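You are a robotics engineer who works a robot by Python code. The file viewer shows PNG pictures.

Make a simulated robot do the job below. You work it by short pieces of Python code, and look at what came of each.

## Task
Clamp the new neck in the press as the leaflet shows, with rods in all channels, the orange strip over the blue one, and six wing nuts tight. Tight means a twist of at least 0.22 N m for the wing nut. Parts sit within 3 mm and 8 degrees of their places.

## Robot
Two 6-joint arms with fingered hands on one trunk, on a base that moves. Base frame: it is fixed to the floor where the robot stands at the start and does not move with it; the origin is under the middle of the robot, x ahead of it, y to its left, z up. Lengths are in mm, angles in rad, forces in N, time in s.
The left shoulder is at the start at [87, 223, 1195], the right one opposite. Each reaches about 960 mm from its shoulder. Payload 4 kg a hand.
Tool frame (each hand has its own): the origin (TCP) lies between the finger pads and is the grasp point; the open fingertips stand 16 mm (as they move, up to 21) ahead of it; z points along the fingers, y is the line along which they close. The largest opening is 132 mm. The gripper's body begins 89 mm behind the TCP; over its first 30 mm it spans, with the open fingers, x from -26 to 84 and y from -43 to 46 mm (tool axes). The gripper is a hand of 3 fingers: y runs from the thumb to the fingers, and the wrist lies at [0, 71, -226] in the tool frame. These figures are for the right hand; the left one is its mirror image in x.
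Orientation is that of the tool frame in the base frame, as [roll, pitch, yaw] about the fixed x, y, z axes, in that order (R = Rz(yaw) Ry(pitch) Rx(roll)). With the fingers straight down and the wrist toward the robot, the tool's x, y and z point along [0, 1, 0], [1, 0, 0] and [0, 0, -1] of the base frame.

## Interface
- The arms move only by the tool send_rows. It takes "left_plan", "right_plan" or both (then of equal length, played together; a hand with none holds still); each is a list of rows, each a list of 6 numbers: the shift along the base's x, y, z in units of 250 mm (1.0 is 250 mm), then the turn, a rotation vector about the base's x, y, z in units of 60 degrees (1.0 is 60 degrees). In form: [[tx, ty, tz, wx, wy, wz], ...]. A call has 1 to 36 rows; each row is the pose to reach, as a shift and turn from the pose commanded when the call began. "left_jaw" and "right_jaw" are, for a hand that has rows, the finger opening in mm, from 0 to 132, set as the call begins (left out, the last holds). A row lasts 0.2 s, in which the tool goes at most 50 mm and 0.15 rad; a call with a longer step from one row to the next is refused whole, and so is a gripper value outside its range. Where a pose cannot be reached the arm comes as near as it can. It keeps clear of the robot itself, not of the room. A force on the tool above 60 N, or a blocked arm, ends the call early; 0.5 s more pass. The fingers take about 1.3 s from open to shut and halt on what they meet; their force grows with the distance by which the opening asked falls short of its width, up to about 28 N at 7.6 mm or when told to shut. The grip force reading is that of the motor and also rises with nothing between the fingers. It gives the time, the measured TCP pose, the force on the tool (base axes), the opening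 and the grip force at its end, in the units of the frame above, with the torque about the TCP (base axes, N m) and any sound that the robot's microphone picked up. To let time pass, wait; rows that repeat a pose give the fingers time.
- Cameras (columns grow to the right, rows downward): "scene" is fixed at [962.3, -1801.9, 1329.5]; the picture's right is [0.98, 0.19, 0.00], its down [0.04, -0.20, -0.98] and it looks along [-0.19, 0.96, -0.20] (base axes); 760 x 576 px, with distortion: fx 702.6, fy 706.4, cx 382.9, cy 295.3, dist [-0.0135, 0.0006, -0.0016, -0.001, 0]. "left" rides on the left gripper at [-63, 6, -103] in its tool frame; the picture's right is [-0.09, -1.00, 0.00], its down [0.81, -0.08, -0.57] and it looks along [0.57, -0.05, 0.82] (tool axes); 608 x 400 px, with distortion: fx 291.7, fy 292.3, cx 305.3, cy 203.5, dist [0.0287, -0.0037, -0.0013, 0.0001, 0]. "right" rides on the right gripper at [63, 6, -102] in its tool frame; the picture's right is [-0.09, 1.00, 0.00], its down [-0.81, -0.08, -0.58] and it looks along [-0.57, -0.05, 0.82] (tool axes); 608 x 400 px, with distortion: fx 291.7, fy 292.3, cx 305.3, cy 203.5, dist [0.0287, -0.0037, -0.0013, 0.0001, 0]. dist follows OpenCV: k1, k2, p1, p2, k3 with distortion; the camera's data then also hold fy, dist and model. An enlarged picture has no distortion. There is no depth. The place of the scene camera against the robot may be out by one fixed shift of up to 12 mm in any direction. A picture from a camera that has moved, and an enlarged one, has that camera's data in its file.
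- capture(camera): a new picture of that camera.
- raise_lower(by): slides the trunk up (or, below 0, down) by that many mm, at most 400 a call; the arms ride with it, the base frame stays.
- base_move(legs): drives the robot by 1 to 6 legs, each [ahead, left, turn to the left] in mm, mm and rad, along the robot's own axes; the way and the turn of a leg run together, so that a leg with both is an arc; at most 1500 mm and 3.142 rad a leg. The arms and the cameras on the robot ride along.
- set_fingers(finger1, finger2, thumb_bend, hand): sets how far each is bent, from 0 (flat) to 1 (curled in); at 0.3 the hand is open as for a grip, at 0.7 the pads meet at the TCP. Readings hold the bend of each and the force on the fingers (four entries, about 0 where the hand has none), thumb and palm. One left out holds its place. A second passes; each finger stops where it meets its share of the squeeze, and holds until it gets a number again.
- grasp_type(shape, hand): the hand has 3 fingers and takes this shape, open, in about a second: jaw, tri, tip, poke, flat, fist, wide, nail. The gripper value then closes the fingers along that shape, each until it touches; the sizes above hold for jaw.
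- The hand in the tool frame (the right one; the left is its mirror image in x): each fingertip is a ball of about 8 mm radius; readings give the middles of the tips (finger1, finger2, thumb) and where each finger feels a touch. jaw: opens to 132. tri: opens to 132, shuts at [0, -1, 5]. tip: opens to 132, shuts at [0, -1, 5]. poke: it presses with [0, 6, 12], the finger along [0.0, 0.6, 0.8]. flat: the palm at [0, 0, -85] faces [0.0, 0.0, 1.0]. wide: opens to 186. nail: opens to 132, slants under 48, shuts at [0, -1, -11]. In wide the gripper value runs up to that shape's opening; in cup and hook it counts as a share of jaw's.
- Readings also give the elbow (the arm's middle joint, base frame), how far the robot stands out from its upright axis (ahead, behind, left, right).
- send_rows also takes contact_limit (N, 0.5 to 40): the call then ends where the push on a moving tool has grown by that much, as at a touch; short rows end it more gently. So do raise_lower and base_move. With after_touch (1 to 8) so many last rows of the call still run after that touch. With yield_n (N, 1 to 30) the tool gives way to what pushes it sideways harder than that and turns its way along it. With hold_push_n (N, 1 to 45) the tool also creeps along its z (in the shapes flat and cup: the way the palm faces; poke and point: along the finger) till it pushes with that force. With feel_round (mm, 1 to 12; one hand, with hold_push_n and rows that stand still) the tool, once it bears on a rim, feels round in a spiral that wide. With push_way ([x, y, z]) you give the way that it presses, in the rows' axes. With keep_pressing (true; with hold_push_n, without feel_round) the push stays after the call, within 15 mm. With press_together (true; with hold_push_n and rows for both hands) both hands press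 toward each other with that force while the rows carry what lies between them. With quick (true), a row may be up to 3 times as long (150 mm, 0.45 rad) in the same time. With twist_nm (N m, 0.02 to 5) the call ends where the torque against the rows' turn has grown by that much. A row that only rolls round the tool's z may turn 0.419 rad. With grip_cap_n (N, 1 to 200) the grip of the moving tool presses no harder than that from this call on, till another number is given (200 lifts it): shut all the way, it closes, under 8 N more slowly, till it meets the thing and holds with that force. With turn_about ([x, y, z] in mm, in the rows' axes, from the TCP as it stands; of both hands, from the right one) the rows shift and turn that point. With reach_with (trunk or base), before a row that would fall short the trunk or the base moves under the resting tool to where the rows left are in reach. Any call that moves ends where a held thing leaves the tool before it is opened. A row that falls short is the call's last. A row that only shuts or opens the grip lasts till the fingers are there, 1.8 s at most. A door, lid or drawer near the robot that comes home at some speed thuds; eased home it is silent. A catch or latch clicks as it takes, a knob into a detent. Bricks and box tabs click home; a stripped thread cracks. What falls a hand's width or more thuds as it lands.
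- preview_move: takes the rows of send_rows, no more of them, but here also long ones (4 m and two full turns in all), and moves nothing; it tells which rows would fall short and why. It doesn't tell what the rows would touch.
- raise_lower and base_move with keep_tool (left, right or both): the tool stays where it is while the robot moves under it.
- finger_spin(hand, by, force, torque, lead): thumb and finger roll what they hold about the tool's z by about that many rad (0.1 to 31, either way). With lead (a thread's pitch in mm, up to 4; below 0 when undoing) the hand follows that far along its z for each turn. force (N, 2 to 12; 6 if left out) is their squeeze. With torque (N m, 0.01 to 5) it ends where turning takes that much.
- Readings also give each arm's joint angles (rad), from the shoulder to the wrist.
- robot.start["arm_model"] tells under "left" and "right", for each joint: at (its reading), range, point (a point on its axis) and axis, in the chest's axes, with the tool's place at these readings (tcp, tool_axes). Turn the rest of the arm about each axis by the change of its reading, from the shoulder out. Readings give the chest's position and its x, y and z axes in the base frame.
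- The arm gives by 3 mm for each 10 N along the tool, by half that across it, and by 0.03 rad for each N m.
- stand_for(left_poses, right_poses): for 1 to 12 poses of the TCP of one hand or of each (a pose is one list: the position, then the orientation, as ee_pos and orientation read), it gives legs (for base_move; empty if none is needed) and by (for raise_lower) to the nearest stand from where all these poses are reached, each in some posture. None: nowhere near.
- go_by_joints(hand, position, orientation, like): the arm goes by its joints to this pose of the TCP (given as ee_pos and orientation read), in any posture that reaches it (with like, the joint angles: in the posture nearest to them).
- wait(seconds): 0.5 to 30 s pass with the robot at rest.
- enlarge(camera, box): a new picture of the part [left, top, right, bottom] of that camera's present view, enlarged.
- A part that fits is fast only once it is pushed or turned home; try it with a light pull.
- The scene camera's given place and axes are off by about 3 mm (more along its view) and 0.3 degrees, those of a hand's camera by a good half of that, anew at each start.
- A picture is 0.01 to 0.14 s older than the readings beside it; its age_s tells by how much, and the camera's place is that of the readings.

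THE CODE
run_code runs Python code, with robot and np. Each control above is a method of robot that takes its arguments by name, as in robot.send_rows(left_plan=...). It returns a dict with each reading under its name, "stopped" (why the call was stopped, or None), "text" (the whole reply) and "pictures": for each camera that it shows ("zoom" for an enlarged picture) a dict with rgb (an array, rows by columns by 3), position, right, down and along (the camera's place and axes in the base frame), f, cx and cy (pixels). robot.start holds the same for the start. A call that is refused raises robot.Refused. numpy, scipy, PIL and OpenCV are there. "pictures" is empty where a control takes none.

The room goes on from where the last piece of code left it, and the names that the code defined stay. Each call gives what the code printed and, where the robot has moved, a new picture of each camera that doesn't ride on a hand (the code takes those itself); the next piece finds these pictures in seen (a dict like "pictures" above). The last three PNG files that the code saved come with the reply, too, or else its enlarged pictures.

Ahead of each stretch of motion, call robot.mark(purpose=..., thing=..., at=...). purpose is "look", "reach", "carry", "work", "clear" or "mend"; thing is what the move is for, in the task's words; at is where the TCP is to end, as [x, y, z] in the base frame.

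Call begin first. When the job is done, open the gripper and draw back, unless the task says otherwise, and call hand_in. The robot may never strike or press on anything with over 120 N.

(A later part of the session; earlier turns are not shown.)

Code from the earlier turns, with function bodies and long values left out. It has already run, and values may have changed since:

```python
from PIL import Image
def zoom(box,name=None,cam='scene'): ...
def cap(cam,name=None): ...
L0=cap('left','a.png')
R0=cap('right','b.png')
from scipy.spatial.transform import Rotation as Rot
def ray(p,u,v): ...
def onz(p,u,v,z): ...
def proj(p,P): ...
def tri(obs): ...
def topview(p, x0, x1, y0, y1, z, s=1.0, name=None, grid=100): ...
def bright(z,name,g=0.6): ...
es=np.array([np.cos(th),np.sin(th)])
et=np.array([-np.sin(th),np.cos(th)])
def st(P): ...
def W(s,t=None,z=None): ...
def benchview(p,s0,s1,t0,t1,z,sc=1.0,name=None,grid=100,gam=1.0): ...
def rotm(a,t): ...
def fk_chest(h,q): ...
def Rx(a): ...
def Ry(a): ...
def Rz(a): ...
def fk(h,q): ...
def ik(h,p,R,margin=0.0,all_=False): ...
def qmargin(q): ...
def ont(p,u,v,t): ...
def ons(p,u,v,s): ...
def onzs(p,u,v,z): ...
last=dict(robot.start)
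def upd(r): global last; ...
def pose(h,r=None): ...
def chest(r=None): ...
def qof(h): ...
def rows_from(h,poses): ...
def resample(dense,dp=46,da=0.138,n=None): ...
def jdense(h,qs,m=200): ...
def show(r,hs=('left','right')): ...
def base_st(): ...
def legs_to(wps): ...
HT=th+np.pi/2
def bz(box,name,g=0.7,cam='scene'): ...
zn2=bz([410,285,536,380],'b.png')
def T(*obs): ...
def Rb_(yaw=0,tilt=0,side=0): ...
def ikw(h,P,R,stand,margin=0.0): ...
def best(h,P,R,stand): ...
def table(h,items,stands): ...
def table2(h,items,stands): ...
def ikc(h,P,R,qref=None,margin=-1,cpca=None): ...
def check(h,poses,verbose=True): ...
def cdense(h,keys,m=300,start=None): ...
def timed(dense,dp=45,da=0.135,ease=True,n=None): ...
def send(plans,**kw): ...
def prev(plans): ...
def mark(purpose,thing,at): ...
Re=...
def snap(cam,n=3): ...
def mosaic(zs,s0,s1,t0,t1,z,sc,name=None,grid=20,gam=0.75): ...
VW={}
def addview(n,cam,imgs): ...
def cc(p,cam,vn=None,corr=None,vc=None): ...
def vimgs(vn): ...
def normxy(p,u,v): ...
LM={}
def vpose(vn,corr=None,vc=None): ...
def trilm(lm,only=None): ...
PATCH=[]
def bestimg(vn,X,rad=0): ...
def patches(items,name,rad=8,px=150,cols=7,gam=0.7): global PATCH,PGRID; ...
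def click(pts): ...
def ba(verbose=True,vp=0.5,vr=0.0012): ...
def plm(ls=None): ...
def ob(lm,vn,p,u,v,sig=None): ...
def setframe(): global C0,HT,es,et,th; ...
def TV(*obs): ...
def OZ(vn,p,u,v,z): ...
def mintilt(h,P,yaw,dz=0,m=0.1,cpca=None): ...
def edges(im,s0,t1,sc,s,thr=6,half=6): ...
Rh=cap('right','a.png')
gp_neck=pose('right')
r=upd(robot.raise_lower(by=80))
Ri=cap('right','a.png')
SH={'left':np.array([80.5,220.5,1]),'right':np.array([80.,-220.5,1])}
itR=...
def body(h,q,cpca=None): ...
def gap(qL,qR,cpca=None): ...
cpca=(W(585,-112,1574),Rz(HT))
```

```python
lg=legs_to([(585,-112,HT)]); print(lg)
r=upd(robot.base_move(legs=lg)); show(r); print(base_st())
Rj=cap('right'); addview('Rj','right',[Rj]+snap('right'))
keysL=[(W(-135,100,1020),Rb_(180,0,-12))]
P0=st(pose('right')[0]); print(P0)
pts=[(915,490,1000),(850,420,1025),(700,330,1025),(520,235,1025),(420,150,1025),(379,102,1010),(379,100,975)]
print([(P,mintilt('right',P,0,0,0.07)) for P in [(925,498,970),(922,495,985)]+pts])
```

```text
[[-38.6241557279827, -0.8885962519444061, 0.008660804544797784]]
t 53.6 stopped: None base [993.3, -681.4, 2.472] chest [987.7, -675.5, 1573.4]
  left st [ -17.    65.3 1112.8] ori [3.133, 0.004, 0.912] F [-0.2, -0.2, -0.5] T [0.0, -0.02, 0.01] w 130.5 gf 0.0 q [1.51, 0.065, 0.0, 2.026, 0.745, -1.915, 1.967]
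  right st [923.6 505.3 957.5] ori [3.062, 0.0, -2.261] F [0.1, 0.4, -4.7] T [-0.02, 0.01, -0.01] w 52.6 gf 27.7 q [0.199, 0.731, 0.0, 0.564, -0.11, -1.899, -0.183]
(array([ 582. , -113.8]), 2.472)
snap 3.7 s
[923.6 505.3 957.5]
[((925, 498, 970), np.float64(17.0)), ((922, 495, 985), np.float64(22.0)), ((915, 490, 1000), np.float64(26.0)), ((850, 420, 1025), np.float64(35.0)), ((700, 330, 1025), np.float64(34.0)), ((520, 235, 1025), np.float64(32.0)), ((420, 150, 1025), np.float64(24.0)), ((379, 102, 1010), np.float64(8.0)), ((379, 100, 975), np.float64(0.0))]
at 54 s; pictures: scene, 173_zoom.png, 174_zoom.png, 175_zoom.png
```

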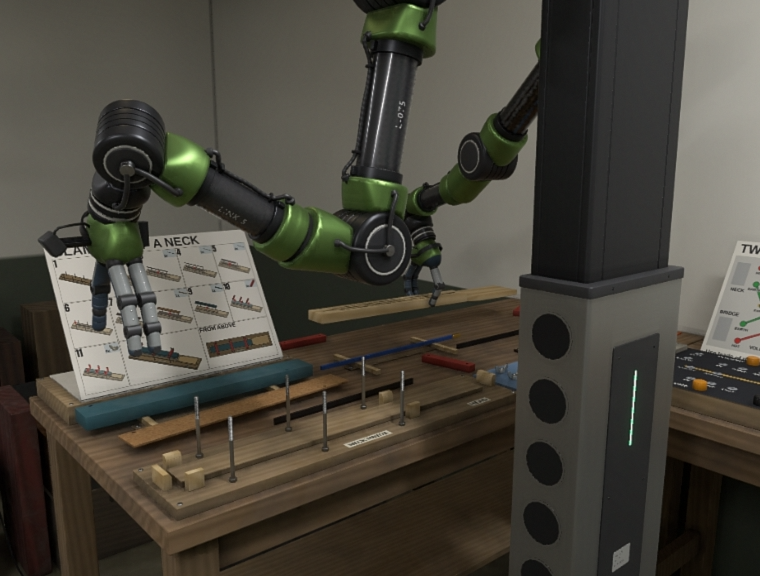

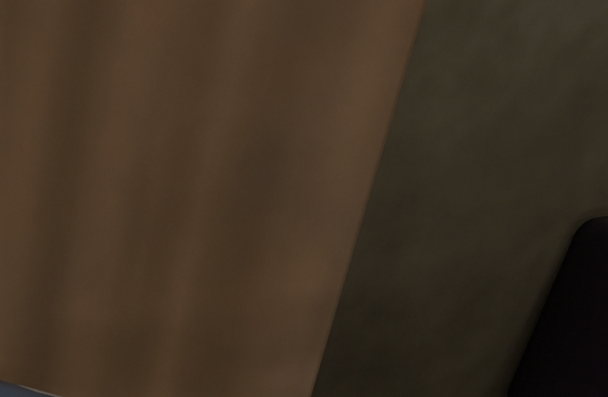

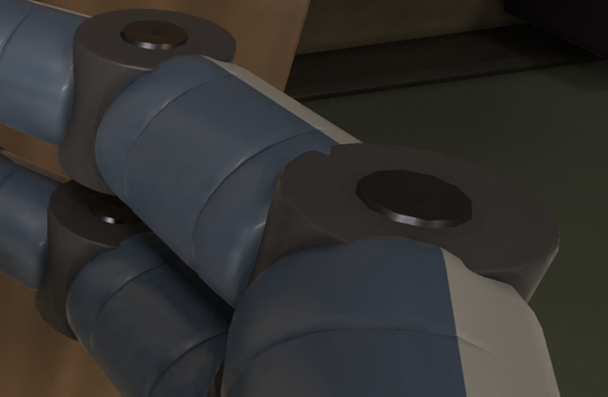

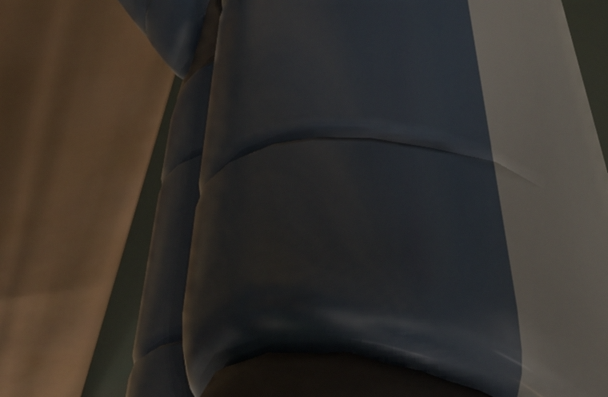

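```python
import glob
_s=snap
def blank():
    pass
keys=[(W(915,490,975),Rb_(-1,22)),(W(850,420,995),Rb_(0,32)),(W(700,330,1010),Rb_(0,35)),(W(520,235,1022),Rb_(0,34)),(W(420,145,1022),Rb_(0,26)),(W(381,103,1005),Rb_(0,12)),(W(379.3,101,975),Rb_(0,5)),(W(379.3,101,940),Rb_(0,5))]
pR=timed(cdense('right',keys),dp=30,da=0.09); pL=timed(cdense('left',keysL),n=12)
check('right',pR); check('left',pL)
def gaps(pL,pR):
    n=max(len(pL),len(pR)); qL=qof('left'); qR=qof('right'); g=[]
    for i in range(n):
        if pL: qL=ikc('left',*pL[min(i,len(pL)-1)],qL)
        if pR: qR=ikc('right',*pR[min(i,len(pR)-1)],qR)
        g.append(gap(qL,qR))
    print('  arm gap',round(min(g)),'at',int(np.argmin(g))); return min(g)
gaps(pL,pR)
ok=prev({'left':pL,'right':pR})
if ok and len(pR)<=36:
    send({'left':pL,'right':pR}); print(last['right_finger forces'])
    Rk=cap('right','a.png'); Lk=cap('left','b.png')
```

```text
right: 31 rows, min margin 0.06 at 1, max dq 0.21, elbow z>= 1197, end q [-1.17, 0.22, 0.0, 1.33, 0.57, -1.78, 1.23]
  left: 12 rows, min margin 0.10 at 0, max dq 0.10, elbow z>= 1204, end q [1.47, 0.47, 0.0, 1.17, 0.73, -1.71, 1.83]
  arm gap 120 at 26
every row is in reach
t 61.0 stopped: None base [993.2, -681.4, 2.472] chest [989.7, -680.7, 1574.7]
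  left st [-134.7  100.  1019.4] ori [-3.138, -0.203, 0.903] F [0.5, -0.4, 0.3] T [-0.01, -0.02, 0.02] w 130.5 gf 0.0 q [1.464, 0.456, 0.0, 1.19, 0.728, -1.709, 1.836]
  right st [377.8  99.1 940.4] ori [3.049, 0.0, -2.244] F [0.4, 0.8, -5.0] T [-0.04, 0.03, 0.02] w 52.0 gf 28.0 q [-1.173, 0.223, 0.0, 1.328, 0.565, -1.777, 1.227]
[13.0, 13.0, 0.1, 0.0, 26.2, 0.0]
at 61 s; pictures: scene, a.png, b.png
```

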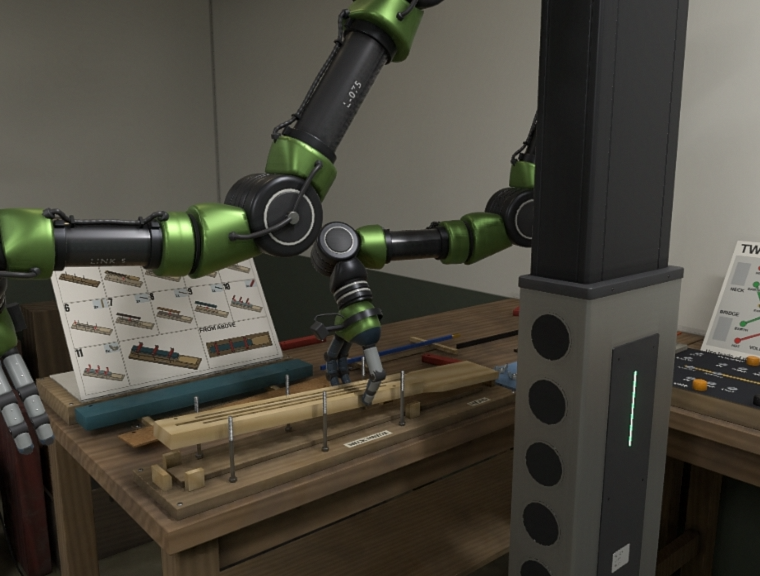

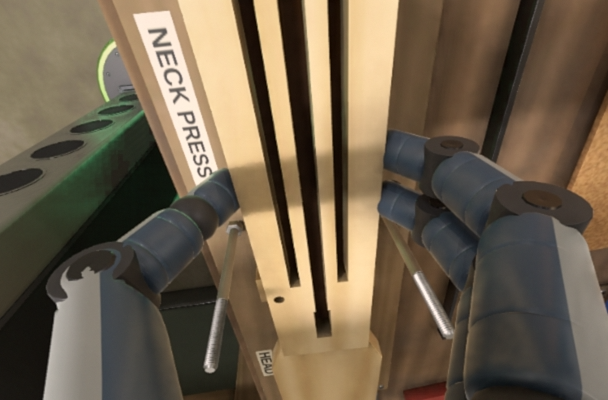

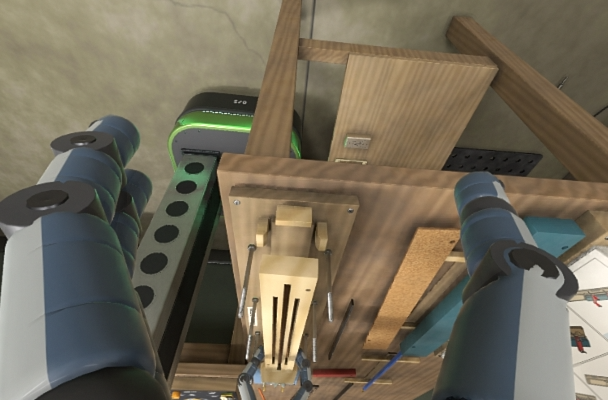

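```python
def look(vn,cam,pts=(),zoomf=6,full=None):
    if vn not in VW: addview(vn,cam,[full or cap(cam)])
    p=vimgs(vn)[0]; H,Wd=p['rgb'].shape[:2]; w,h_=Wd/zoomf,H/zoomf
    for X in pts:
        if (X-p['position'])@p['along']<10: continue
        u,v=proj(p,X)
        if not(0<=u<Wd and 0<=v<H): continue
        if any(q['f']>p['f']*zoomf*0.9 and 0.2<proj(q,X)[0]/Wd<0.8 and 0.2<proj(q,X)[1]/H<0.8 for q in vimgs(vn)[1:]): continue
        u0=int(np.clip(u-w/2,0,Wd-w-1)); v0=int(np.clip(v-h_/2,0,H-h_-1))
        VW[vn]['imgs'].append(zoom([u0,v0,u0+int(w)+1,v0+int(h_)+1],cam=cam))
tmp=dict(kA=(73.5,123,942),kB=(446.5,77,942),kHN=(43,71,942),kHF=(43,129,942),kTN=(703,57.5,935),kTF=(703,142.5,935),kSN=(515,71,942),kSF=(515,129,942))
for k,v in tmp.items(): LM[k]=W(v)
LM['B3N']=W(439,47.8,974.6); LM['B3F']=W(439,151.7,974.6)
fx=['sHN','sHF','B1N','B1F','B2N','B2F','B3N','B3F','corkA','corkB']
look('Lk','left',[LM[k] for k in list(tmp)+fx],full=Lk); look('Rk','right',[LM[k] for k in list(tmp)+fx],full=Rk); look('Sk','scene',[LM[k] for k in tmp])
patches([(l,v) for l in tmp for v in ('Lk','Rk','Sk')],'a.png',rad=14)
PA=list(PATCH)
patches([(l,'Lk') for l in fx]+[('B3N','Rk'),('B3F','Rk')],'b.png',rad=8)
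```

```text
at 61 s; pictures: a.png, b.png
```

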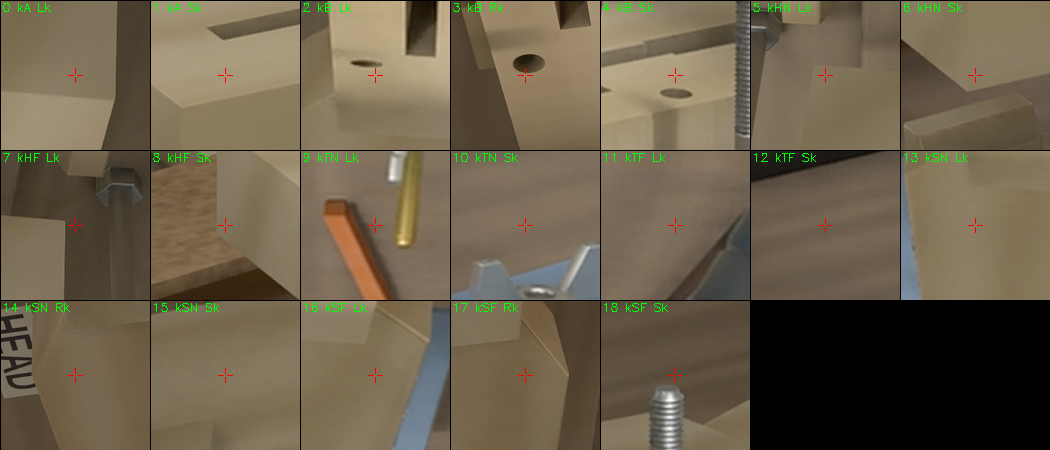

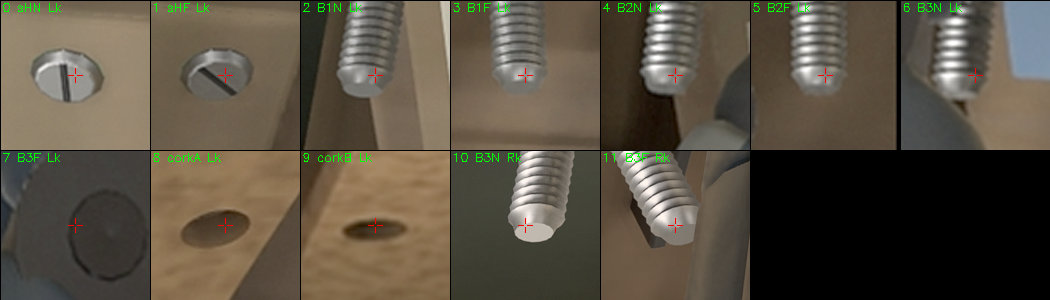

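```python
click([(66,83),(215,83),(363,87),(519,87),(668,88),(820,87),(956,92),(215,229),(374,229),(534,232),(682,235)])
ba(); setframe(); plm(fx)
tmp=dict(kA=(73.5,123,962),kB=(446.5,77,938),kHN=(43,71,963),kHF=(43,129,963),kTN=(703,57.5,915),kTF=(703,142.5,915),kSN=(515,71,934),kSF=(515,129,934))
for k,v in tmp.items(): LM[k]=W(v)
look('Lk','left',[LM[k] for k in tmp]); look('Rk','right',[LM[k] for k in tmp]); look('Sk','scene',[LM[k] for k in tmp])
patches([(l,v) for l in tmp for v in ('Lk','Rk','Sk')],'a.png',rad=12)
```

```text
scene [-2.0, -2.82, 0.02] [0.6, 0.5, -2.6]
left [-0.09, 0.8, -0.91] [-0.9, 1.0, 1.3]
right [-1.93, -1.16, 1.91] [2.4, 1.3, -1.1]
   La [-0.07, -0.0, 0.05] [-0.0, -0.3, -0.1]
   Lb [-0.16, -0.0, 0.1] [-0.2, -0.7, -0.1]
   Ld [0.13, -0.07, -0.12] [0.1, 0.6, -0.2]
   Lf [-0.26, 0.54, -0.47] [-0.4, 0.1, -0.2]
   Lk [0.35, -0.36, 0.36] [0.3, 0.5, 0.8]
   Ra [0.18, 0.15, 0.03] [-0.5, 0.5, -0.0]
   Rb [-0.21, 0.17, -0.13] [0.0, -0.1, -0.9]
   Rd [-0.01, -0.14, 0.01] [0.6, -0.1, 0.4]
   Re [0.2, 0.13, 0.14] [-0.1, 0.2, 0.2]
   Rg [0.03, -0.18, 0.07] [0.2, 0.0, 0.0]
   Rk [-0.4, -0.26, 0.0] [0.2, -0.4, 0.1]
big residuals [('corkB', 'Lf', [0.27, -0.32]), ('B2F', 'Rb', [-0.32, 0.09]), ('sHN', 'Rb', [0.6, 0.48]), ('sHF', 'Rb', [0.34, -0.37]), ('sTN', 'Ra', [-0.06, 0.37]), ('trN', 'Lb', [-0.13, 0.33]), ('trF', 'Ra', [0.37, -0.41])] cost 13.2
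sHN [32.85, 33.97, 878.98]; sHF [33.15, 166.03, 878.83]; B1N [118.84, 47.97, 974.33]; B1F [118.92, 151.83, 974.52]; B2N [278.66, 47.99, 974.74]; B2F [278.83, 151.83, 974.43]; B3N [438.26, 47.73, 974.55]; B3F [438.29, 151.04, 974.66]; corkA [79.46, 310.86, 877.36]; corkB [456.66, 296.57, 877.85];
at 61 s; pictures: a.png
```

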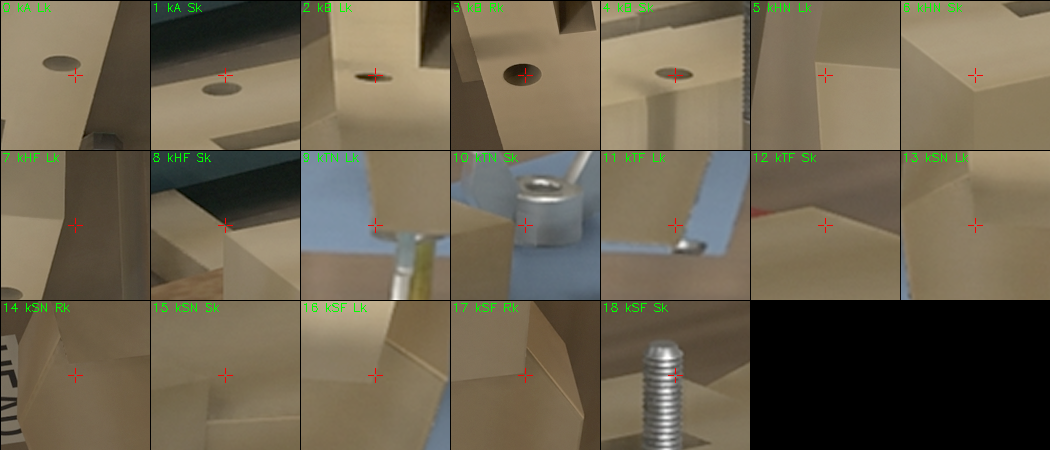

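```python
click([(62,64),(221,89),(373,77),(522,74),(674,74),(815,62),(975,91),(64,219),(224,232),(370,235),(514,221),(683,246),(812,206)])
ba(False); setframe(); plm(['kA','kB','kHN','kHF','kTN','kTF'])
def rigid(A,B,w=None):
    A=np.array(A,float);B=np.array(B,float); w=np.ones(len(A)) if w is None else np.array(w,float)
    a=(A*w[:,None]).sum(0)/w.sum(); b=(B*w[:,None]).sum(0)/w.sum()
    R=Rot.align_vectors(B-b,A-a,w)[0].as_matrix(); return R,b-R@a
neckM={'kA':(30,23,0),'kB':(404,-23,0),'kHN':(0,-29,0),'kHF':(0,29,0),'kTN':(660,-42.5,-7),'kTF':(660,42.5,-7)}
Rn,pn=rigid(list(neckM.values()),[st(LM[k]) for k in neckM],[1,1,1,1,.3,.3])
print(pn,Rot.from_matrix(Rn).as_euler('xyz',degrees=True).round(2).tolist(),[(Rn@np.array(v)+pn-st(LM[k])).round(1).tolist() for k,v in neckM.items()])
print(st(pose('right')[0]),[last['right_torque']], last['right_touch'])
```

```text
kA [71.77, 120.69, 961.0]; kB [445.8, 76.54, 938.39]; kHN [42.11, 69.2, 961.23]; kHF [42.01, 127.1, 962.63]; kTN [699.36, 56.72, 916.82]; kTF [701.12, 143.62, 918.22]; 
[ 42.  98. 962.] [1.33, 3.26, 0.19] [[0.2, 0.4, -0.2], [-0.4, -0.2, 0.1], [-0.0, -0.2, 0.1], [-0.0, -0.1, 0.0], [1.3, 1.1, -0.4], [-0.6, -0.8, 0.2]]
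[377.4  98.9 940.4] [[-0.04, 0.03, 0.02]] [[11.0, 29.3, 5.5], [-12.4, 28.7, 4.7], [0.1, -29.2, 4.5]]
at 61 s; pictures: none, as the robot has not moved
```

```python
B3=lambda: np.array([[es[0],et[0],0],[es[1],et[1],0],[0,0,1]])
def tool_for(h,Rcur,pcur,Rt,pt):
    "tool pose that takes a held part from (Rcur,pcur) to (Rt,pt), all in bench axes"
    p,R=pose(h); D=Rt@Rcur.T; B=B3()
    return W(D@(st(p)-pcur)+np.array(pt,float)), B@D@B.T@R
tg=tool_for('right',Rn,pn,Ry(np.deg2rad(-0.2)),(44,100,928)); print(st(tg[0]))
pR=timed(cdense('right',[tg]),dp=8,da=0.02); check('right',pR)
rel_neck=(pose('right'),Rn,pn)
send({'right':pR})
def part_now(h,rel):
    (p0,R0),Rp,pp=rel; p,R=pose(h); B=B3(); D=B.T@R@R0.T@B
    return D@Rp, D@(pp-st(p0))+st(p)
Rn2,pn2=part_now('right',rel_neck); print(pn2,Rot.from_matrix(Rn2).as_euler('xyz',degrees=True).round(2).tolist())
for k,v in neckM.items(): LM[k+'2']=W(Rn2@np.array(v)+pn2)
ks=[k+'2' for k in ('kA','kB','kHN','kTN')]
look('Ll','left',[LM[k] for k in ks]); look('Rl','right',[LM[k] for k in ks]); look('Sl','scene',[LM[k] for k in ks])
patches([(l,v) for l in ks for v in ('Ll','Rl','Sl')],'a.png',rad=8,cols=5)
```

```text
[380.1  99.7 926.7]
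  right: 5 rows, min margin 0.23 at 2, max dq 0.03, elbow z>= 1219, end q [-1.17, 0.27, 0.0, 1.22, 0.56, -1.78, 1.22]
t 62.6 stopped: None base [993.2, -681.4, 2.472] chest [989.6, -680.7, 1574.7]
  right st [379.8  98.3 927. ] ori [3.076, 0.064, -2.242] F [-0.3, 0.1, -5.0] T [-0.05, 0.04, 0.0] w 52.0 gf 28.2 q [-1.169, 0.267, 0.0, 1.225, 0.565, -1.784, 1.229]
[ 43.7  97.4 927.1] [-0.23, -0.4, 0.21]
at 63 s; pictures: scene, a.png
```

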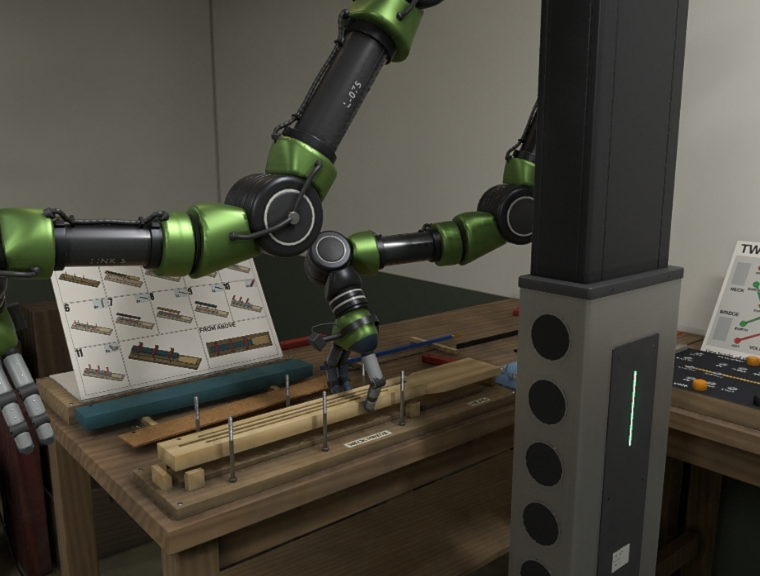

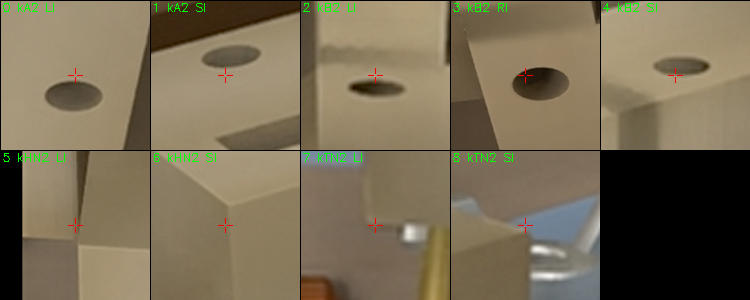

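```python
click([(73,96),(231,56),(376,88),(541,84),(681,66),(78,245),(231,205),(367,224),(531,232)])
ba(True); setframe(); plm(ks)
Rn,pn=rigid([neckM[k[:-1]] for k in ks],[st(LM[k]) for k in ks],[1,1,1,.3]); print(pn,Rot.from_matrix(Rn).as_euler('xyz',degrees=True).round(2).tolist())
def caminhand(p,h,pr=None):
    P,R=pr or pose(h); Rc=np.stack([p['right'],p['down'],p['along']],1)
    return (R.T@(p['position']-P)).round(2).tolist(),(R.T@Rc).round(4).T.tolist()
print(caminhand(VW['Rl']['imgs'][0],'right')); print(caminhand(Rk,'right',rel_neck[0])); print(caminhand(Rh,'right',gp_neck))
print(caminhand(VW['Ll']['imgs'][0],'left')); print(Lk['position'],VW['Ll']['imgs'][0]['position'],Lk['along'].tolist(),VW['Ll']['imgs'][0]['along'].tolist())
```

```text
scene [-2.4, -2.72, 0.21] [0.6, 0.7, -2.6]
left [0.01, 0.76, -0.75] [-0.6, 1.2, 1.5]
right [-2.16, -1.2, 2.12] [2.2, 1.3, -0.9]
   La [-0.09, -0.01, 0.06] [-0.0, -0.4, -0.1]
   Lb [-0.16, 0.02, 0.11] [-0.2, -0.7, -0.1]
   Ld [0.13, -0.06, -0.12] [0.1, 0.6, -0.1]
   Lf [-0.35, 0.52, -0.5] [-0.5, -0.1, -0.1]
   Lk [0.31, -0.41, 0.31] [0.1, 0.2, 0.9]
   Ll [0.16, 0.04, 0.07] [0.4, 0.6, -0.2]
   Ra [0.17, 0.15, 0.02] [-0.5, 0.5, -0.0]
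   Rb [-0.21, 0.17, -0.13] [-0.0, -0.1, -0.9]
   Rd [-0.01, -0.12, 0.01] [0.5, -0.1, 0.4]
   Re [0.25, 0.07, 0.1] [0.0, 0.2, 0.3]
   Rg [0.03, -0.21, 0.08] [0.2, 0.0, 0.0]
   Rk [-0.29, -0.28, 0.09] [0.2, -0.2, 0.1]
   Rl [-0.16, 0.09, -0.04] [-0.1, -0.2, 0.0]
big residuals [('corkB', 'Lf', [0.26, -0.29]), ('B2F', 'Rb', [-0.32, 0.09]), ('sHN', 'Rb', [0.61, 0.49]), ('sHF', 'Rb', [0.33, -0.36]), ('sTN', 'Ra', [-0.06, 0.36]), ('trN', 'Lb', [-0.14, 0.35]), ('trF', 'Ra', [0.37, -0.4])] cost 15.7
kA2 [74.59, 120.88, 928.86]; kB2 [449.56, 76.96, 930.16]; kHN2 [45.02, 69.35, 928.65]; kTN2 [705.06, 57.45, 923.69]; 
[ 45.   98.1 928.7] [0.09, -0.19, 0.22]
([61.67, 7.17, -102.91], [[-0.0932, 0.9956, -0.0007], [-0.8163, -0.0768, -0.5726], [-0.5702, -0.0528, 0.8199]])
([63.35, 6.19, -102.57], [[-0.0905, 0.996, -0.0], [-0.814, -0.074, -0.576], [-0.5737, -0.0521, 0.8174]])
([62.61, 4.44, -102.19], [[-0.0944, 0.9956, -0.0001], [-0.8128, -0.0771, -0.5774], [-0.5749, -0.0545, 0.8165]])
([-62.88, 6.95, -101.79], [[-0.0927, -0.9957, 0.0007], [0.8133, -0.0762, -0.5766], [0.5741, -0.0529, 0.8169]])
[  335.6 -1179.4  1106.4] [  335.8 -1179.4  1106.5] [0.4062, 0.6053, -0.6845] [0.4064, 0.6054, -0.6842]
at 63 s; pictures: none, as the robot has not moved
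```

```python
def pose_rd(h,r=None):
    r=r or last
    return np.array(r[h+'_ee_pos'],float),Rot.from_euler('xyz',r[h+'_orientation']).as_matrix()
MS={'left':[],'right':[]}; CUR={}
def camR(p):
    R=np.stack([p['right'],p['down'],p['along']],1); U,_,Vt=np.linalg.svd(R); return U@Vt
def addmount(h,p,pr):
    P,R=pr; MS[h].append((R.T@(p['position']-P),R.T@camR(p)))
for h in ('left','right'): addmount(h,{'left':L0,'right':R0}[h],pose_rd(h,robot.start))
addmount('right',Rk,rel_neck[0]); addmount('right',Rh,gp_neck)
def mount(h):
    return np.mean([m[0] for m in MS[h]],0),Rot.from_matrix([m[1] for m in MS[h]]).mean().as_matrix()
def refresh():
    for h in ('left','right'):
        p=cap(h); 
        if h not in CUR or CUR[h][1]!=last[h+'_ee_pos']: addmount(h,p,pose_rd(h))
        CUR[h]=(p,last[h+'_ee_pos'])
def pose_from(h,p):
    mp,mR=mount(h); R=camR(p)@mR.T; return p['position']-R@mp,R
def pose(h,r=None): return pose_from(h,CUR[h][0])
def upd(r):
    global last
    last=r; refresh(); return r
refresh(); print(mount('right')[0],mount('left')[0])
def ori(h):
    R=B3().T@pose(h)[1]; y=R[:,1]; z=R[:,2]
    yaw=np.rad2deg(np.arctan2(-y[0],y[1])); M=(B3().T@Rb_(yaw)).T@R; e=Rot.from_matrix(M).as_euler('XYZ',degrees=True)
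    return [round(yaw,2),round(-e[0],2),round(-e[1],2)]
def show(r,hs=('left','right')):
    b,hd=base_st()
    print('t',r['clock'],'stopped:',r['stopped'],'base',b,round(np.rad2deg(hd-HT),1),'chest z',r['chest position'][2])
    for h in hs:
        print(' ',h,st(pose(h)[0]).round(2).tolist(),'yaw/tilt/side',[float(x) for x in ori(h)],'F',(B3().T@r[h+'_force']).round(1).tolist(),'T',(B3().T@r[h+'_torque']).round(2).tolist(),'w',r[h+'_width'],'gf',r[h+'_finger_force'],'q',np.round(r[h+'_joint angles'],2).tolist())
    extra=[l for l in r['text'].split('\n') if not l.startswith(('clock','left_','right_','trunk','robot x','stands','chest'))]
    if extra: print('  >>',extra)
show(last)
rel_neck=(pose('right'),Rn,pn)
t1=tool_for('right',Rn,pn,np.eye(3),(44,100,926)); t2=tool_for('right',Rn,pn,np.eye(3),(44,100,905))
pR=[t1]+[(t1[0]+(t2[0]-t1[0])*f,t1[1]) for f in np.linspace(0,1,6)[1:]]
send({'right':pR},contact_limit=7)
Rn2,pn2=part_now('right',rel_neck); print(pn2,Rot.from_matrix(Rn2).as_euler('xyz',degrees=True).round(2).tolist())
z=bz([140,420,266,515],'a.png'); z=bz([390,345,516,440],'b.png');  z=bz([235,190,345,310],'c.png',0.8,'left')
```

```text
[  63.1    5.8 -102.8] [ -62.9    6.2 -101.6]
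t 62.6 stopped: None base [ 581.6 -113.8] 0.1 chest z 1574.7
  left [-134.87, 98.48, 1019.86] yaw/tilt/side [-179.82, -0.19, -11.73] F [0.2, 0.4, -0.1] T [-0.01, -0.01, 0.01] w 130.5 gf 0.0 q [1.46, 0.46, 0.0, 1.19, 0.73, -1.71, 1.84]
  right [380.71, 99.71, 927.02] yaw/tilt/side [0.17, 3.77, 3.44] F [-0.1, 0.3, -5.0] T [0.0, 0.06, 0.0] w 52.0 gf 28.2 q [-1.17, 0.27, 0.0, 1.23, 0.56, -1.78, 1.23]
  >> ["right joints allow a turn about the tool's z of: [1.745, -0.524]"]
t 64.6 stopped: stopped in row 6 (right hand): the force on the tool changed by as much as was asked; the commanded pose now lies on the row's line, as far along as the tool got base [ 581.8 -113.9] 0.1 chest z 1574.7
  right [379.8, 99.69, 906.81] yaw/tilt/side [0.14, 3.76, 3.62] F [1.1, -0.9, -1.9] T [-0.06, 0.0, 0.01] w 52.1 gf 27.9 q [-1.17, 0.29, 0.0, 1.14, 0.56, -1.73, 1.19]
  >> ["right joints allow a turn about the tool's z of: [1.745, -0.873]", "stopped in row 6 (right hand): the force on the tool changed by as much as was asked; the commanded pose now lies on the row's line, as far along as the tool got"]
[ 44.1  98.3 907.5] [0.07, -0.37, 0.17]
at 65 s; pictures: scene, a.png, b.png, c.png
```

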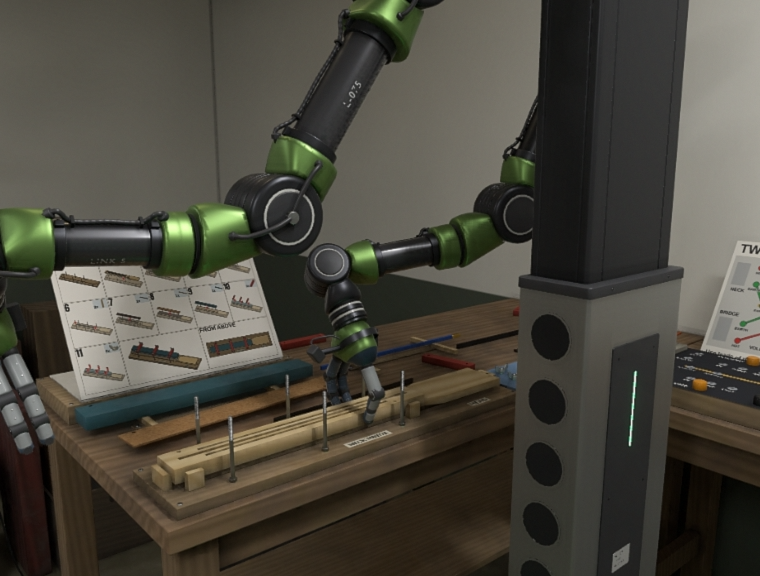

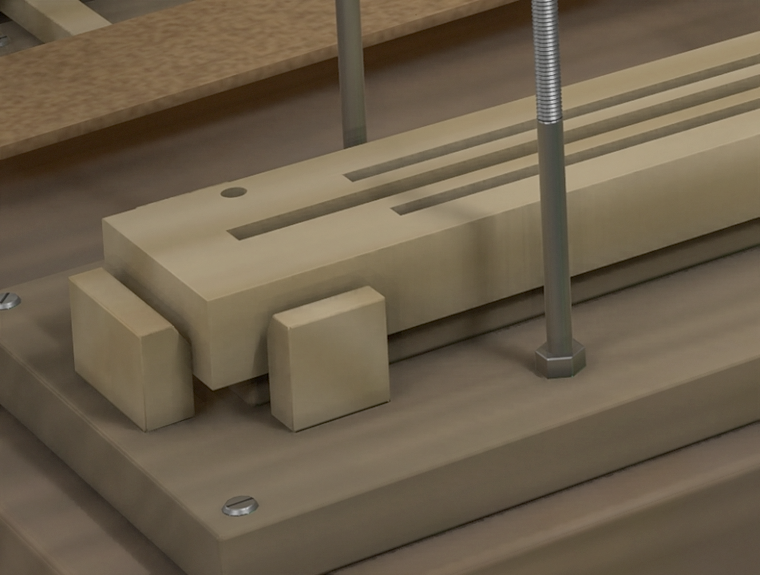

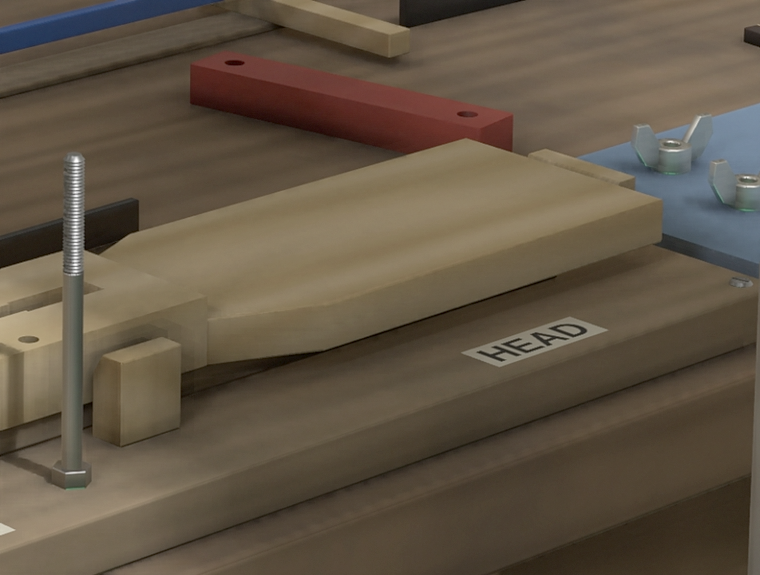

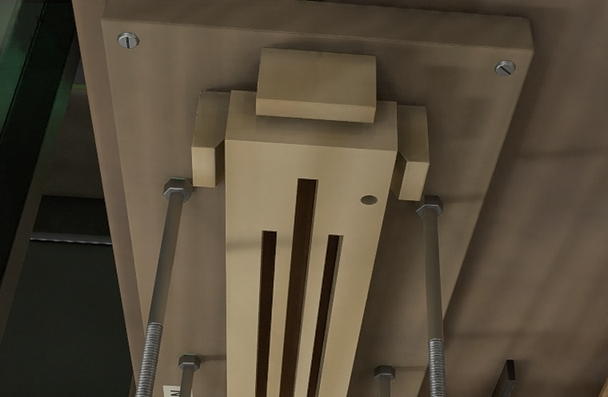

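```python
p,R=pose('right'); P=st(p)
mark('clear','neck',W(P[0],P[1],975))
pR=[(p,R)]*2+timed(cdense('right',[(W(P[0],100,935),Rb_(0,3,2)),(W(P[0],100,975),Rb_(0,0,0))]),dp=30)
check('right',pR)
send({'right':pR},right_jaw=76)
Rm=CUR['right'][0]; Image.fromarray(Rm['rgb']).save('a.png')
addview('Rm','right',[Rm]+snap('right')); 
look('Lm','left',[W(s,100,909) for s in (50,80,120,170,240,330,450)]+[LM[k] for k in fx])
mosaic(vimgs('Rm'),310,530,55,145,908.6,0.2,'b.png',grid=10);
mosaic(vimgs('Lm'),30,250,55,145,908.6,0.2,'c.png',grid=10);
```

```text
right: 6 rows, min margin 0.11 at 5, max dq 0.11, elbow z>= 1220, end q [-1.12, 0.23, 0.0, 1.4, 0.66, -1.9, 1.25]
t 67.4 stopped: None base [ 581.6 -113.8] 0.1 chest z 1574.8
  right [379.09, 99.52, 974.22] yaw/tilt/side [-0.4, -0.07, -0.36] F [1.0, -0.3, -0.3] T [-0.02, -0.01, -0.03] w 74.5 gf 0.1 q [-1.12, 0.23, 0.0, 1.4, 0.66, -1.89, 1.26]
  >> ["right joints allow a turn about the tool's z of: [1.745, -0.175]"]
snap 4.0 s
at 67 s; pictures: scene, a.png, b.png, c.png
```

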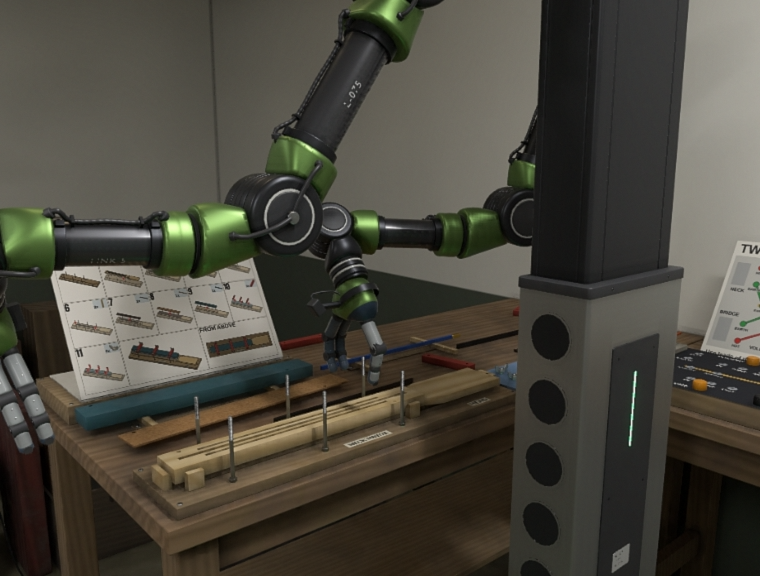

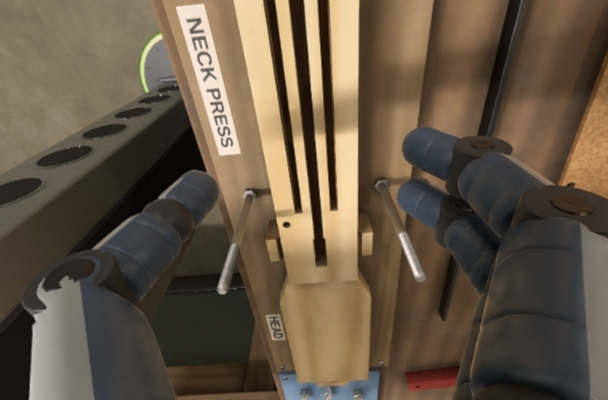

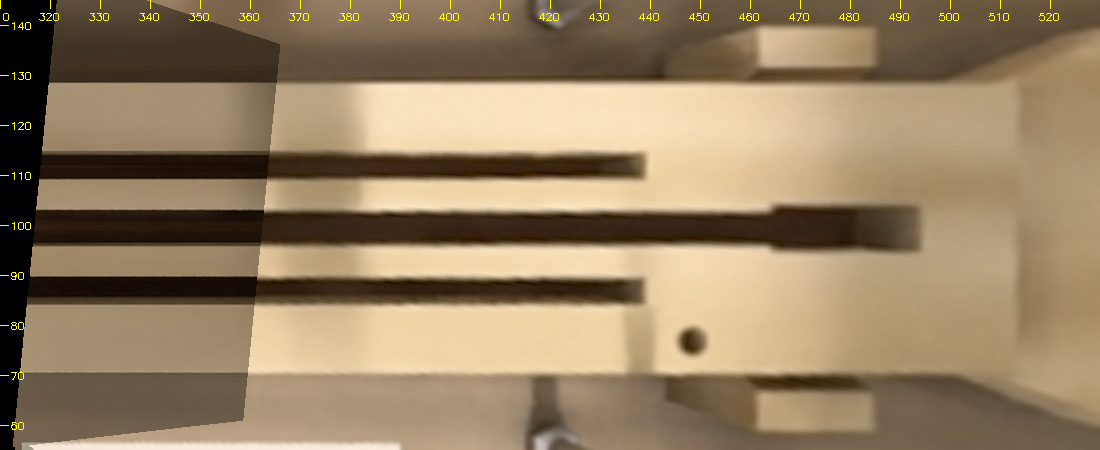

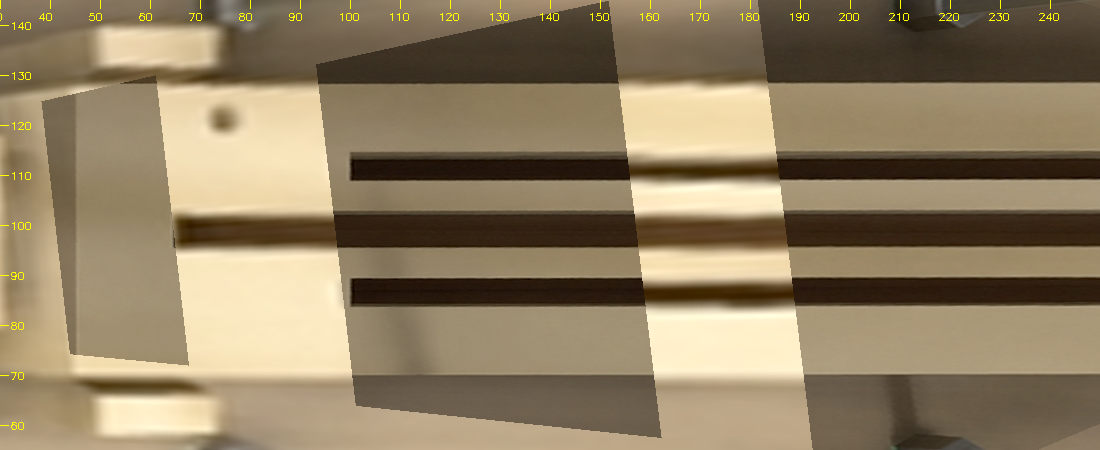

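```python
_mos=mosaic
def mosaic(zs,*a,**k):
    zs=sorted(zs,key=lambda p:-p['f']); top=[p for p in zs if p['f']>0.7*zs[0]['f']]
    name=a[6] if len(a)>6 else k.pop('name',None); a=a[:6]
    im=_mos(top,*a,None,**k)
    if len(top)<len(zs):
        im2=_mos([p for p in zs if p['f']<=0.7*zs[0]['f'] and 'dist' not in p] or zs,*a,None,**k); m=im.sum(2)==0; im[m]=im2[m]
        im2=_mos(zs,*a,None,**k); m=im.sum(2)==0; im[m]=im2[m]
    if name: Image.fromarray(im).save(name)
    return im
nk=dict(pA=(74.6,121.5,908.6),pB=(448.5,76.8,908.6),cH=(65,95.8,908.6),cT=(494,94.8,908.6),sNH=(100,84,908.6),sNT=(439,84.2,908.6))
for k,v in nk.items(): LM[k]=W(v)
look('Rm','right',[LM[k] for k in ['pB','cT','sNT','B3N','B3F','sTF','trN']]); look('Sm','scene',[LM[k] for k in nk]); look('Lm','left',[LM[k] for k in nk])
patches([(l,v) for l in nk for v in ('Lm','Rm','Sm')]+[(l,'Lm') for l in ['sHN','sHF','B1N','B1F','B2N','B2F','corkA','corkB']]+[(l,'Rm') for l in ['B3N','B3F','sTF','sTN','trN','b2N','b2F']],'a.png',rad=6)
```

```text
at 67 s; pictures: a.png
```

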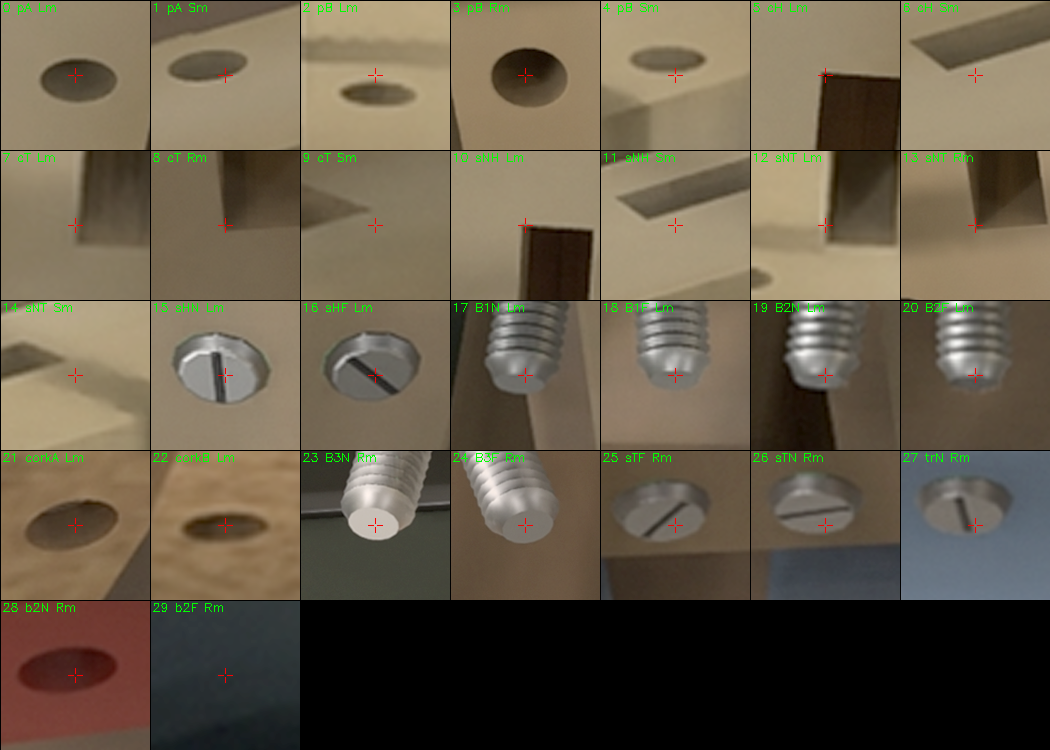

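```python
click([(78,80),(207,65),(378,94),(529,77),(667,59),(820,73),(947,70),(76,244),(225,231),(371,209),(522,227),(647,220),(826,241),(976,229),(66,360),
(218,377),(373,375),(519,380),(674,380),(821,381),(974,382),(71,525),(225,526),(373,523),(527,526),(665,520),(813,514),(963,515),(67,670)])
ba(); setframe(); plm(list(nk)+fx+['sTN','sTF','b2N','b2F'])
ZN=float(np.mean([st(LM[k])[2] for k in nk])); print(ZN)
for vn,s0_,s1_,ss in (('Lm',60,400,(80,120,200,300,380)),('Rm',320,500,(335,380,420,480))):
    im=mosaic(vimgs(vn),s0_,s1_,60,140,ZN,0.1,None,grid=0)
    for s in ss: print(vn,s,[(float(a),b) for a,b in edges(im,s0_,140,0.1,s,2.5,20)])
```

```text
scene [-1.41, -2.35, -0.49] [0.8, 0.2, -1.9]
left [0.03, 0.64, -0.59] [-0.5, 1.6, 1.9]
right [-1.86, -1.31, 1.85] [2.1, 0.9, -1.6]
   La [-0.09, 0.0, 0.06] [-0.0, -0.4, -0.1]
   Lb [-0.21, -0.02, 0.1] [-0.2, -0.9, -0.3]
   Ld [0.1, -0.02, -0.1] [0.0, 0.5, -0.1]
   Lf [-0.39, 0.6, -0.69] [-0.5, -0.1, -0.3]
   Lk [0.23, -0.36, 0.12] [0.3, 0.2, 0.6]
   Ll [0.17, 0.08, 0.07] [0.5, 0.6, -0.2]
   Lm [0.18, -0.18, 0.34] [-0.1, 0.3, 0.6]
   Ra [0.23, 0.15, 0.05] [-0.5, 0.7, 0.0]
   Rb [-0.23, 0.15, -0.17] [0.1, -0.2, -0.9]
   Rd [-0.0, -0.19, -0.0] [0.7, -0.2, 0.6]
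   Re [0.06, 0.16, -0.02] [0.1, -0.0, 0.2]
   Rg [0.04, -0.26, 0.09] [0.3, 0.0, 0.0]
   Rk [-0.27, -0.37, 0.08] [0.2, -0.1, 0.2]
   Rl [-0.17, 0.03, -0.03] [-0.0, -0.2, 0.0]
   Rm [0.15, 0.18, 0.1] [-0.4, 0.0, -0.5]
big residuals [('corkB', 'Lf', [0.29, -0.38]), ('B2F', 'Rb', [-0.33, 0.08]), ('sHN', 'Rb', [0.68, 0.48]), ('sHF', 'Rb', [0.33, -0.33]), ('sTN', 'Ra', [-0.1, 0.39]), ('sTN', 'Lb', [-0.3, -0.15]), ('trN', 'Lb', [-0.26, 0.33]), ('trF', 'Ra', [0.42, -0.46]), ('kTN', 'Lk', [-0.07, -0.33])] cost 21.2
pA [73.35, 121.94, 909.47]; pB [448.39, 77.68, 909.44]; cH [62.7, 95.69, 909.57]; cT [494.1, 95.37, 909.47]; sNH [97.84, 84.16, 909.54]; sNT [438.96, 84.84, 909.46]; sHN [32.89, 33.9, 878.58]; sHF [33.11, 166.1, 878.47]; B1N [118.96, 47.88, 973.96]; B1F [119.0, 151.88, 974.23]; B2N [278.88, 48.01, 974.32]; B2F [278.98, 151.94, 974.12]; B3N [438.7, 47.87, 974.14]; B3F [439.08, 151.84, 974.02]; corkA [79.27, 310.76, 877.19]; corkB [456.75, 296.89, 877.44]; sTN [715.19, 33.94, 878.67]; sTF [715.31, 166.06, 878.72]; b2N [788.71, 220.53, 875.69]; b2F [769.74, 322.72, 875.65]; 
909.491161494018
Lm 80 [(128.38, 19), (103.19, -15), (102.42, -13), (96.42, -2), (95.92, 26), (71.1, 2), (70.62, -13)]
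Lm 120 [(128.45, 16), (114.9, -11), (114.06, -3), (113.4, -10), (109.24, 25), (103.21, -14), (102.46, -9), (96.41, -3), (95.93, 24), (90.3, 3), (89.82, -28), (84.77, 8), (84.18, 21), (70.65, -14)]
Lm 200 [(129.2, -2), (128.65, 20), (115.08, -14), (114.29, -2), (113.56, -13), (113.07, 3), (109.42, 28), (103.36, -14), (102.59, -9), (96.65, -2), (96.09, 21), (89.98, -25), (89.45, 3), (85.02, 5), (84.38, 20), (70.75, -17)]
Lm 300 [(128.82, 20), (115.18, -13), (113.67, -9), (110.21, -3), (109.56, 22), (103.52, -14), (102.74, -9), (96.81, -4), (96.23, 23), (90.68, 4), (90.11, -23), (89.56, 3), (85.29, 4), (84.5, 19), (83.9, -2), (70.96, -15)]
Lm 380 [(129.01, 12), (115.36, -5), (113.89, -11), (113.27, 2), (110.43, -2), (109.76, 13), (102.92, -10), (96.36, 13), (90.26, -13), (84.66, 11), (71.67, 2), (71.07, -15), (62.55, 5)]
Rm 335 [(128.83, 25), (115.27, -15), (114.43, -14), (112.34, 2), (109.65, 28), (103.5, -31), (97.0, 11), (96.31, 20), (90.23, -30), (86.18, 9), (84.63, 19), (71.1, -17)]
Rm 380 [(128.94, 16), (115.34, -7), (114.49, -11), (109.73, 18), (103.56, -17), (97.04, 8), (96.37, 10), (90.28, -21), (86.23, 6), (84.71, 14), (71.15, -11)]
Rm 420 [(129.0, 22), (115.39, -14), (114.52, -11), (109.81, 22), (103.63, -24), (97.14, 8), (96.47, 18), (90.39, -27), (86.35, 8), (84.8, 19), (71.24, -22), (61.02, 4)]
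Rm 480 [(139.78, 2), (138.11, -10), (132.54, -6), (129.08, 15), (104.96, -19), (96.04, 8), (95.33, 10), (71.3, -14), (67.98, 4)]
at 67 s; pictures: none, as the robot has not moved
```

```python
tc=lambda s:99.55+0.0015*(s-80)
print(TV(('S',zn2,302,301),('Re',Re,384,189)))
tmp=dict(blH=(533,430,885),blJ=(935,425,885),blT=(958,425,881))
for k,v in tmp.items(): LM[k]=W(v)
look('Lm','left',[LM[k] for k in tmp])
patches([(l,v) for l in tmp for v in ('S','Re','Rd','Ri','Rj','Lm','Lf')],'a.png',rad=22,px=200,cols=5)
```

```text
([952.87, 398.96, 877.23], [0.99, 0.99])
at 67 s; pictures: a.png
```

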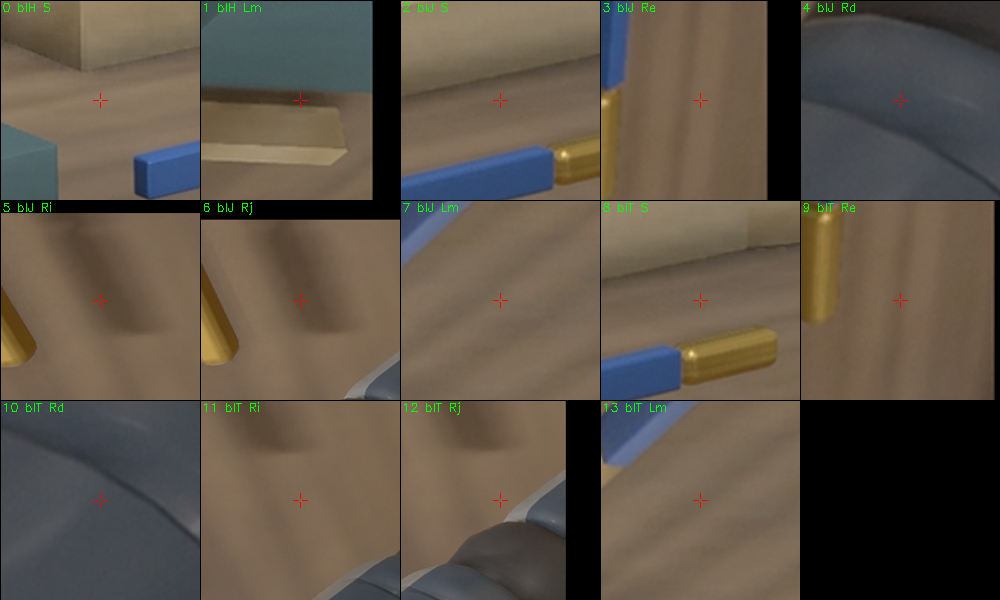

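```python
tmp=dict(blH=(527,400,882),blJ=(927,398,882),blT=(953,399,877))
for k,v in tmp.items(): LM[k]=W(v)
look('Lm','left',[LM[k] for k in tmp])
patches([(l,v) for l in tmp for v in ('S','Re','Ri','Rj','Lm')],'a.png',rad=14,px=200,cols=5)
mosaic(vimgs('Re'),680,980,370,430,882,0.3,'b.png',grid=10);
```

```text
at 67 s; pictures: a.png, b.png
```

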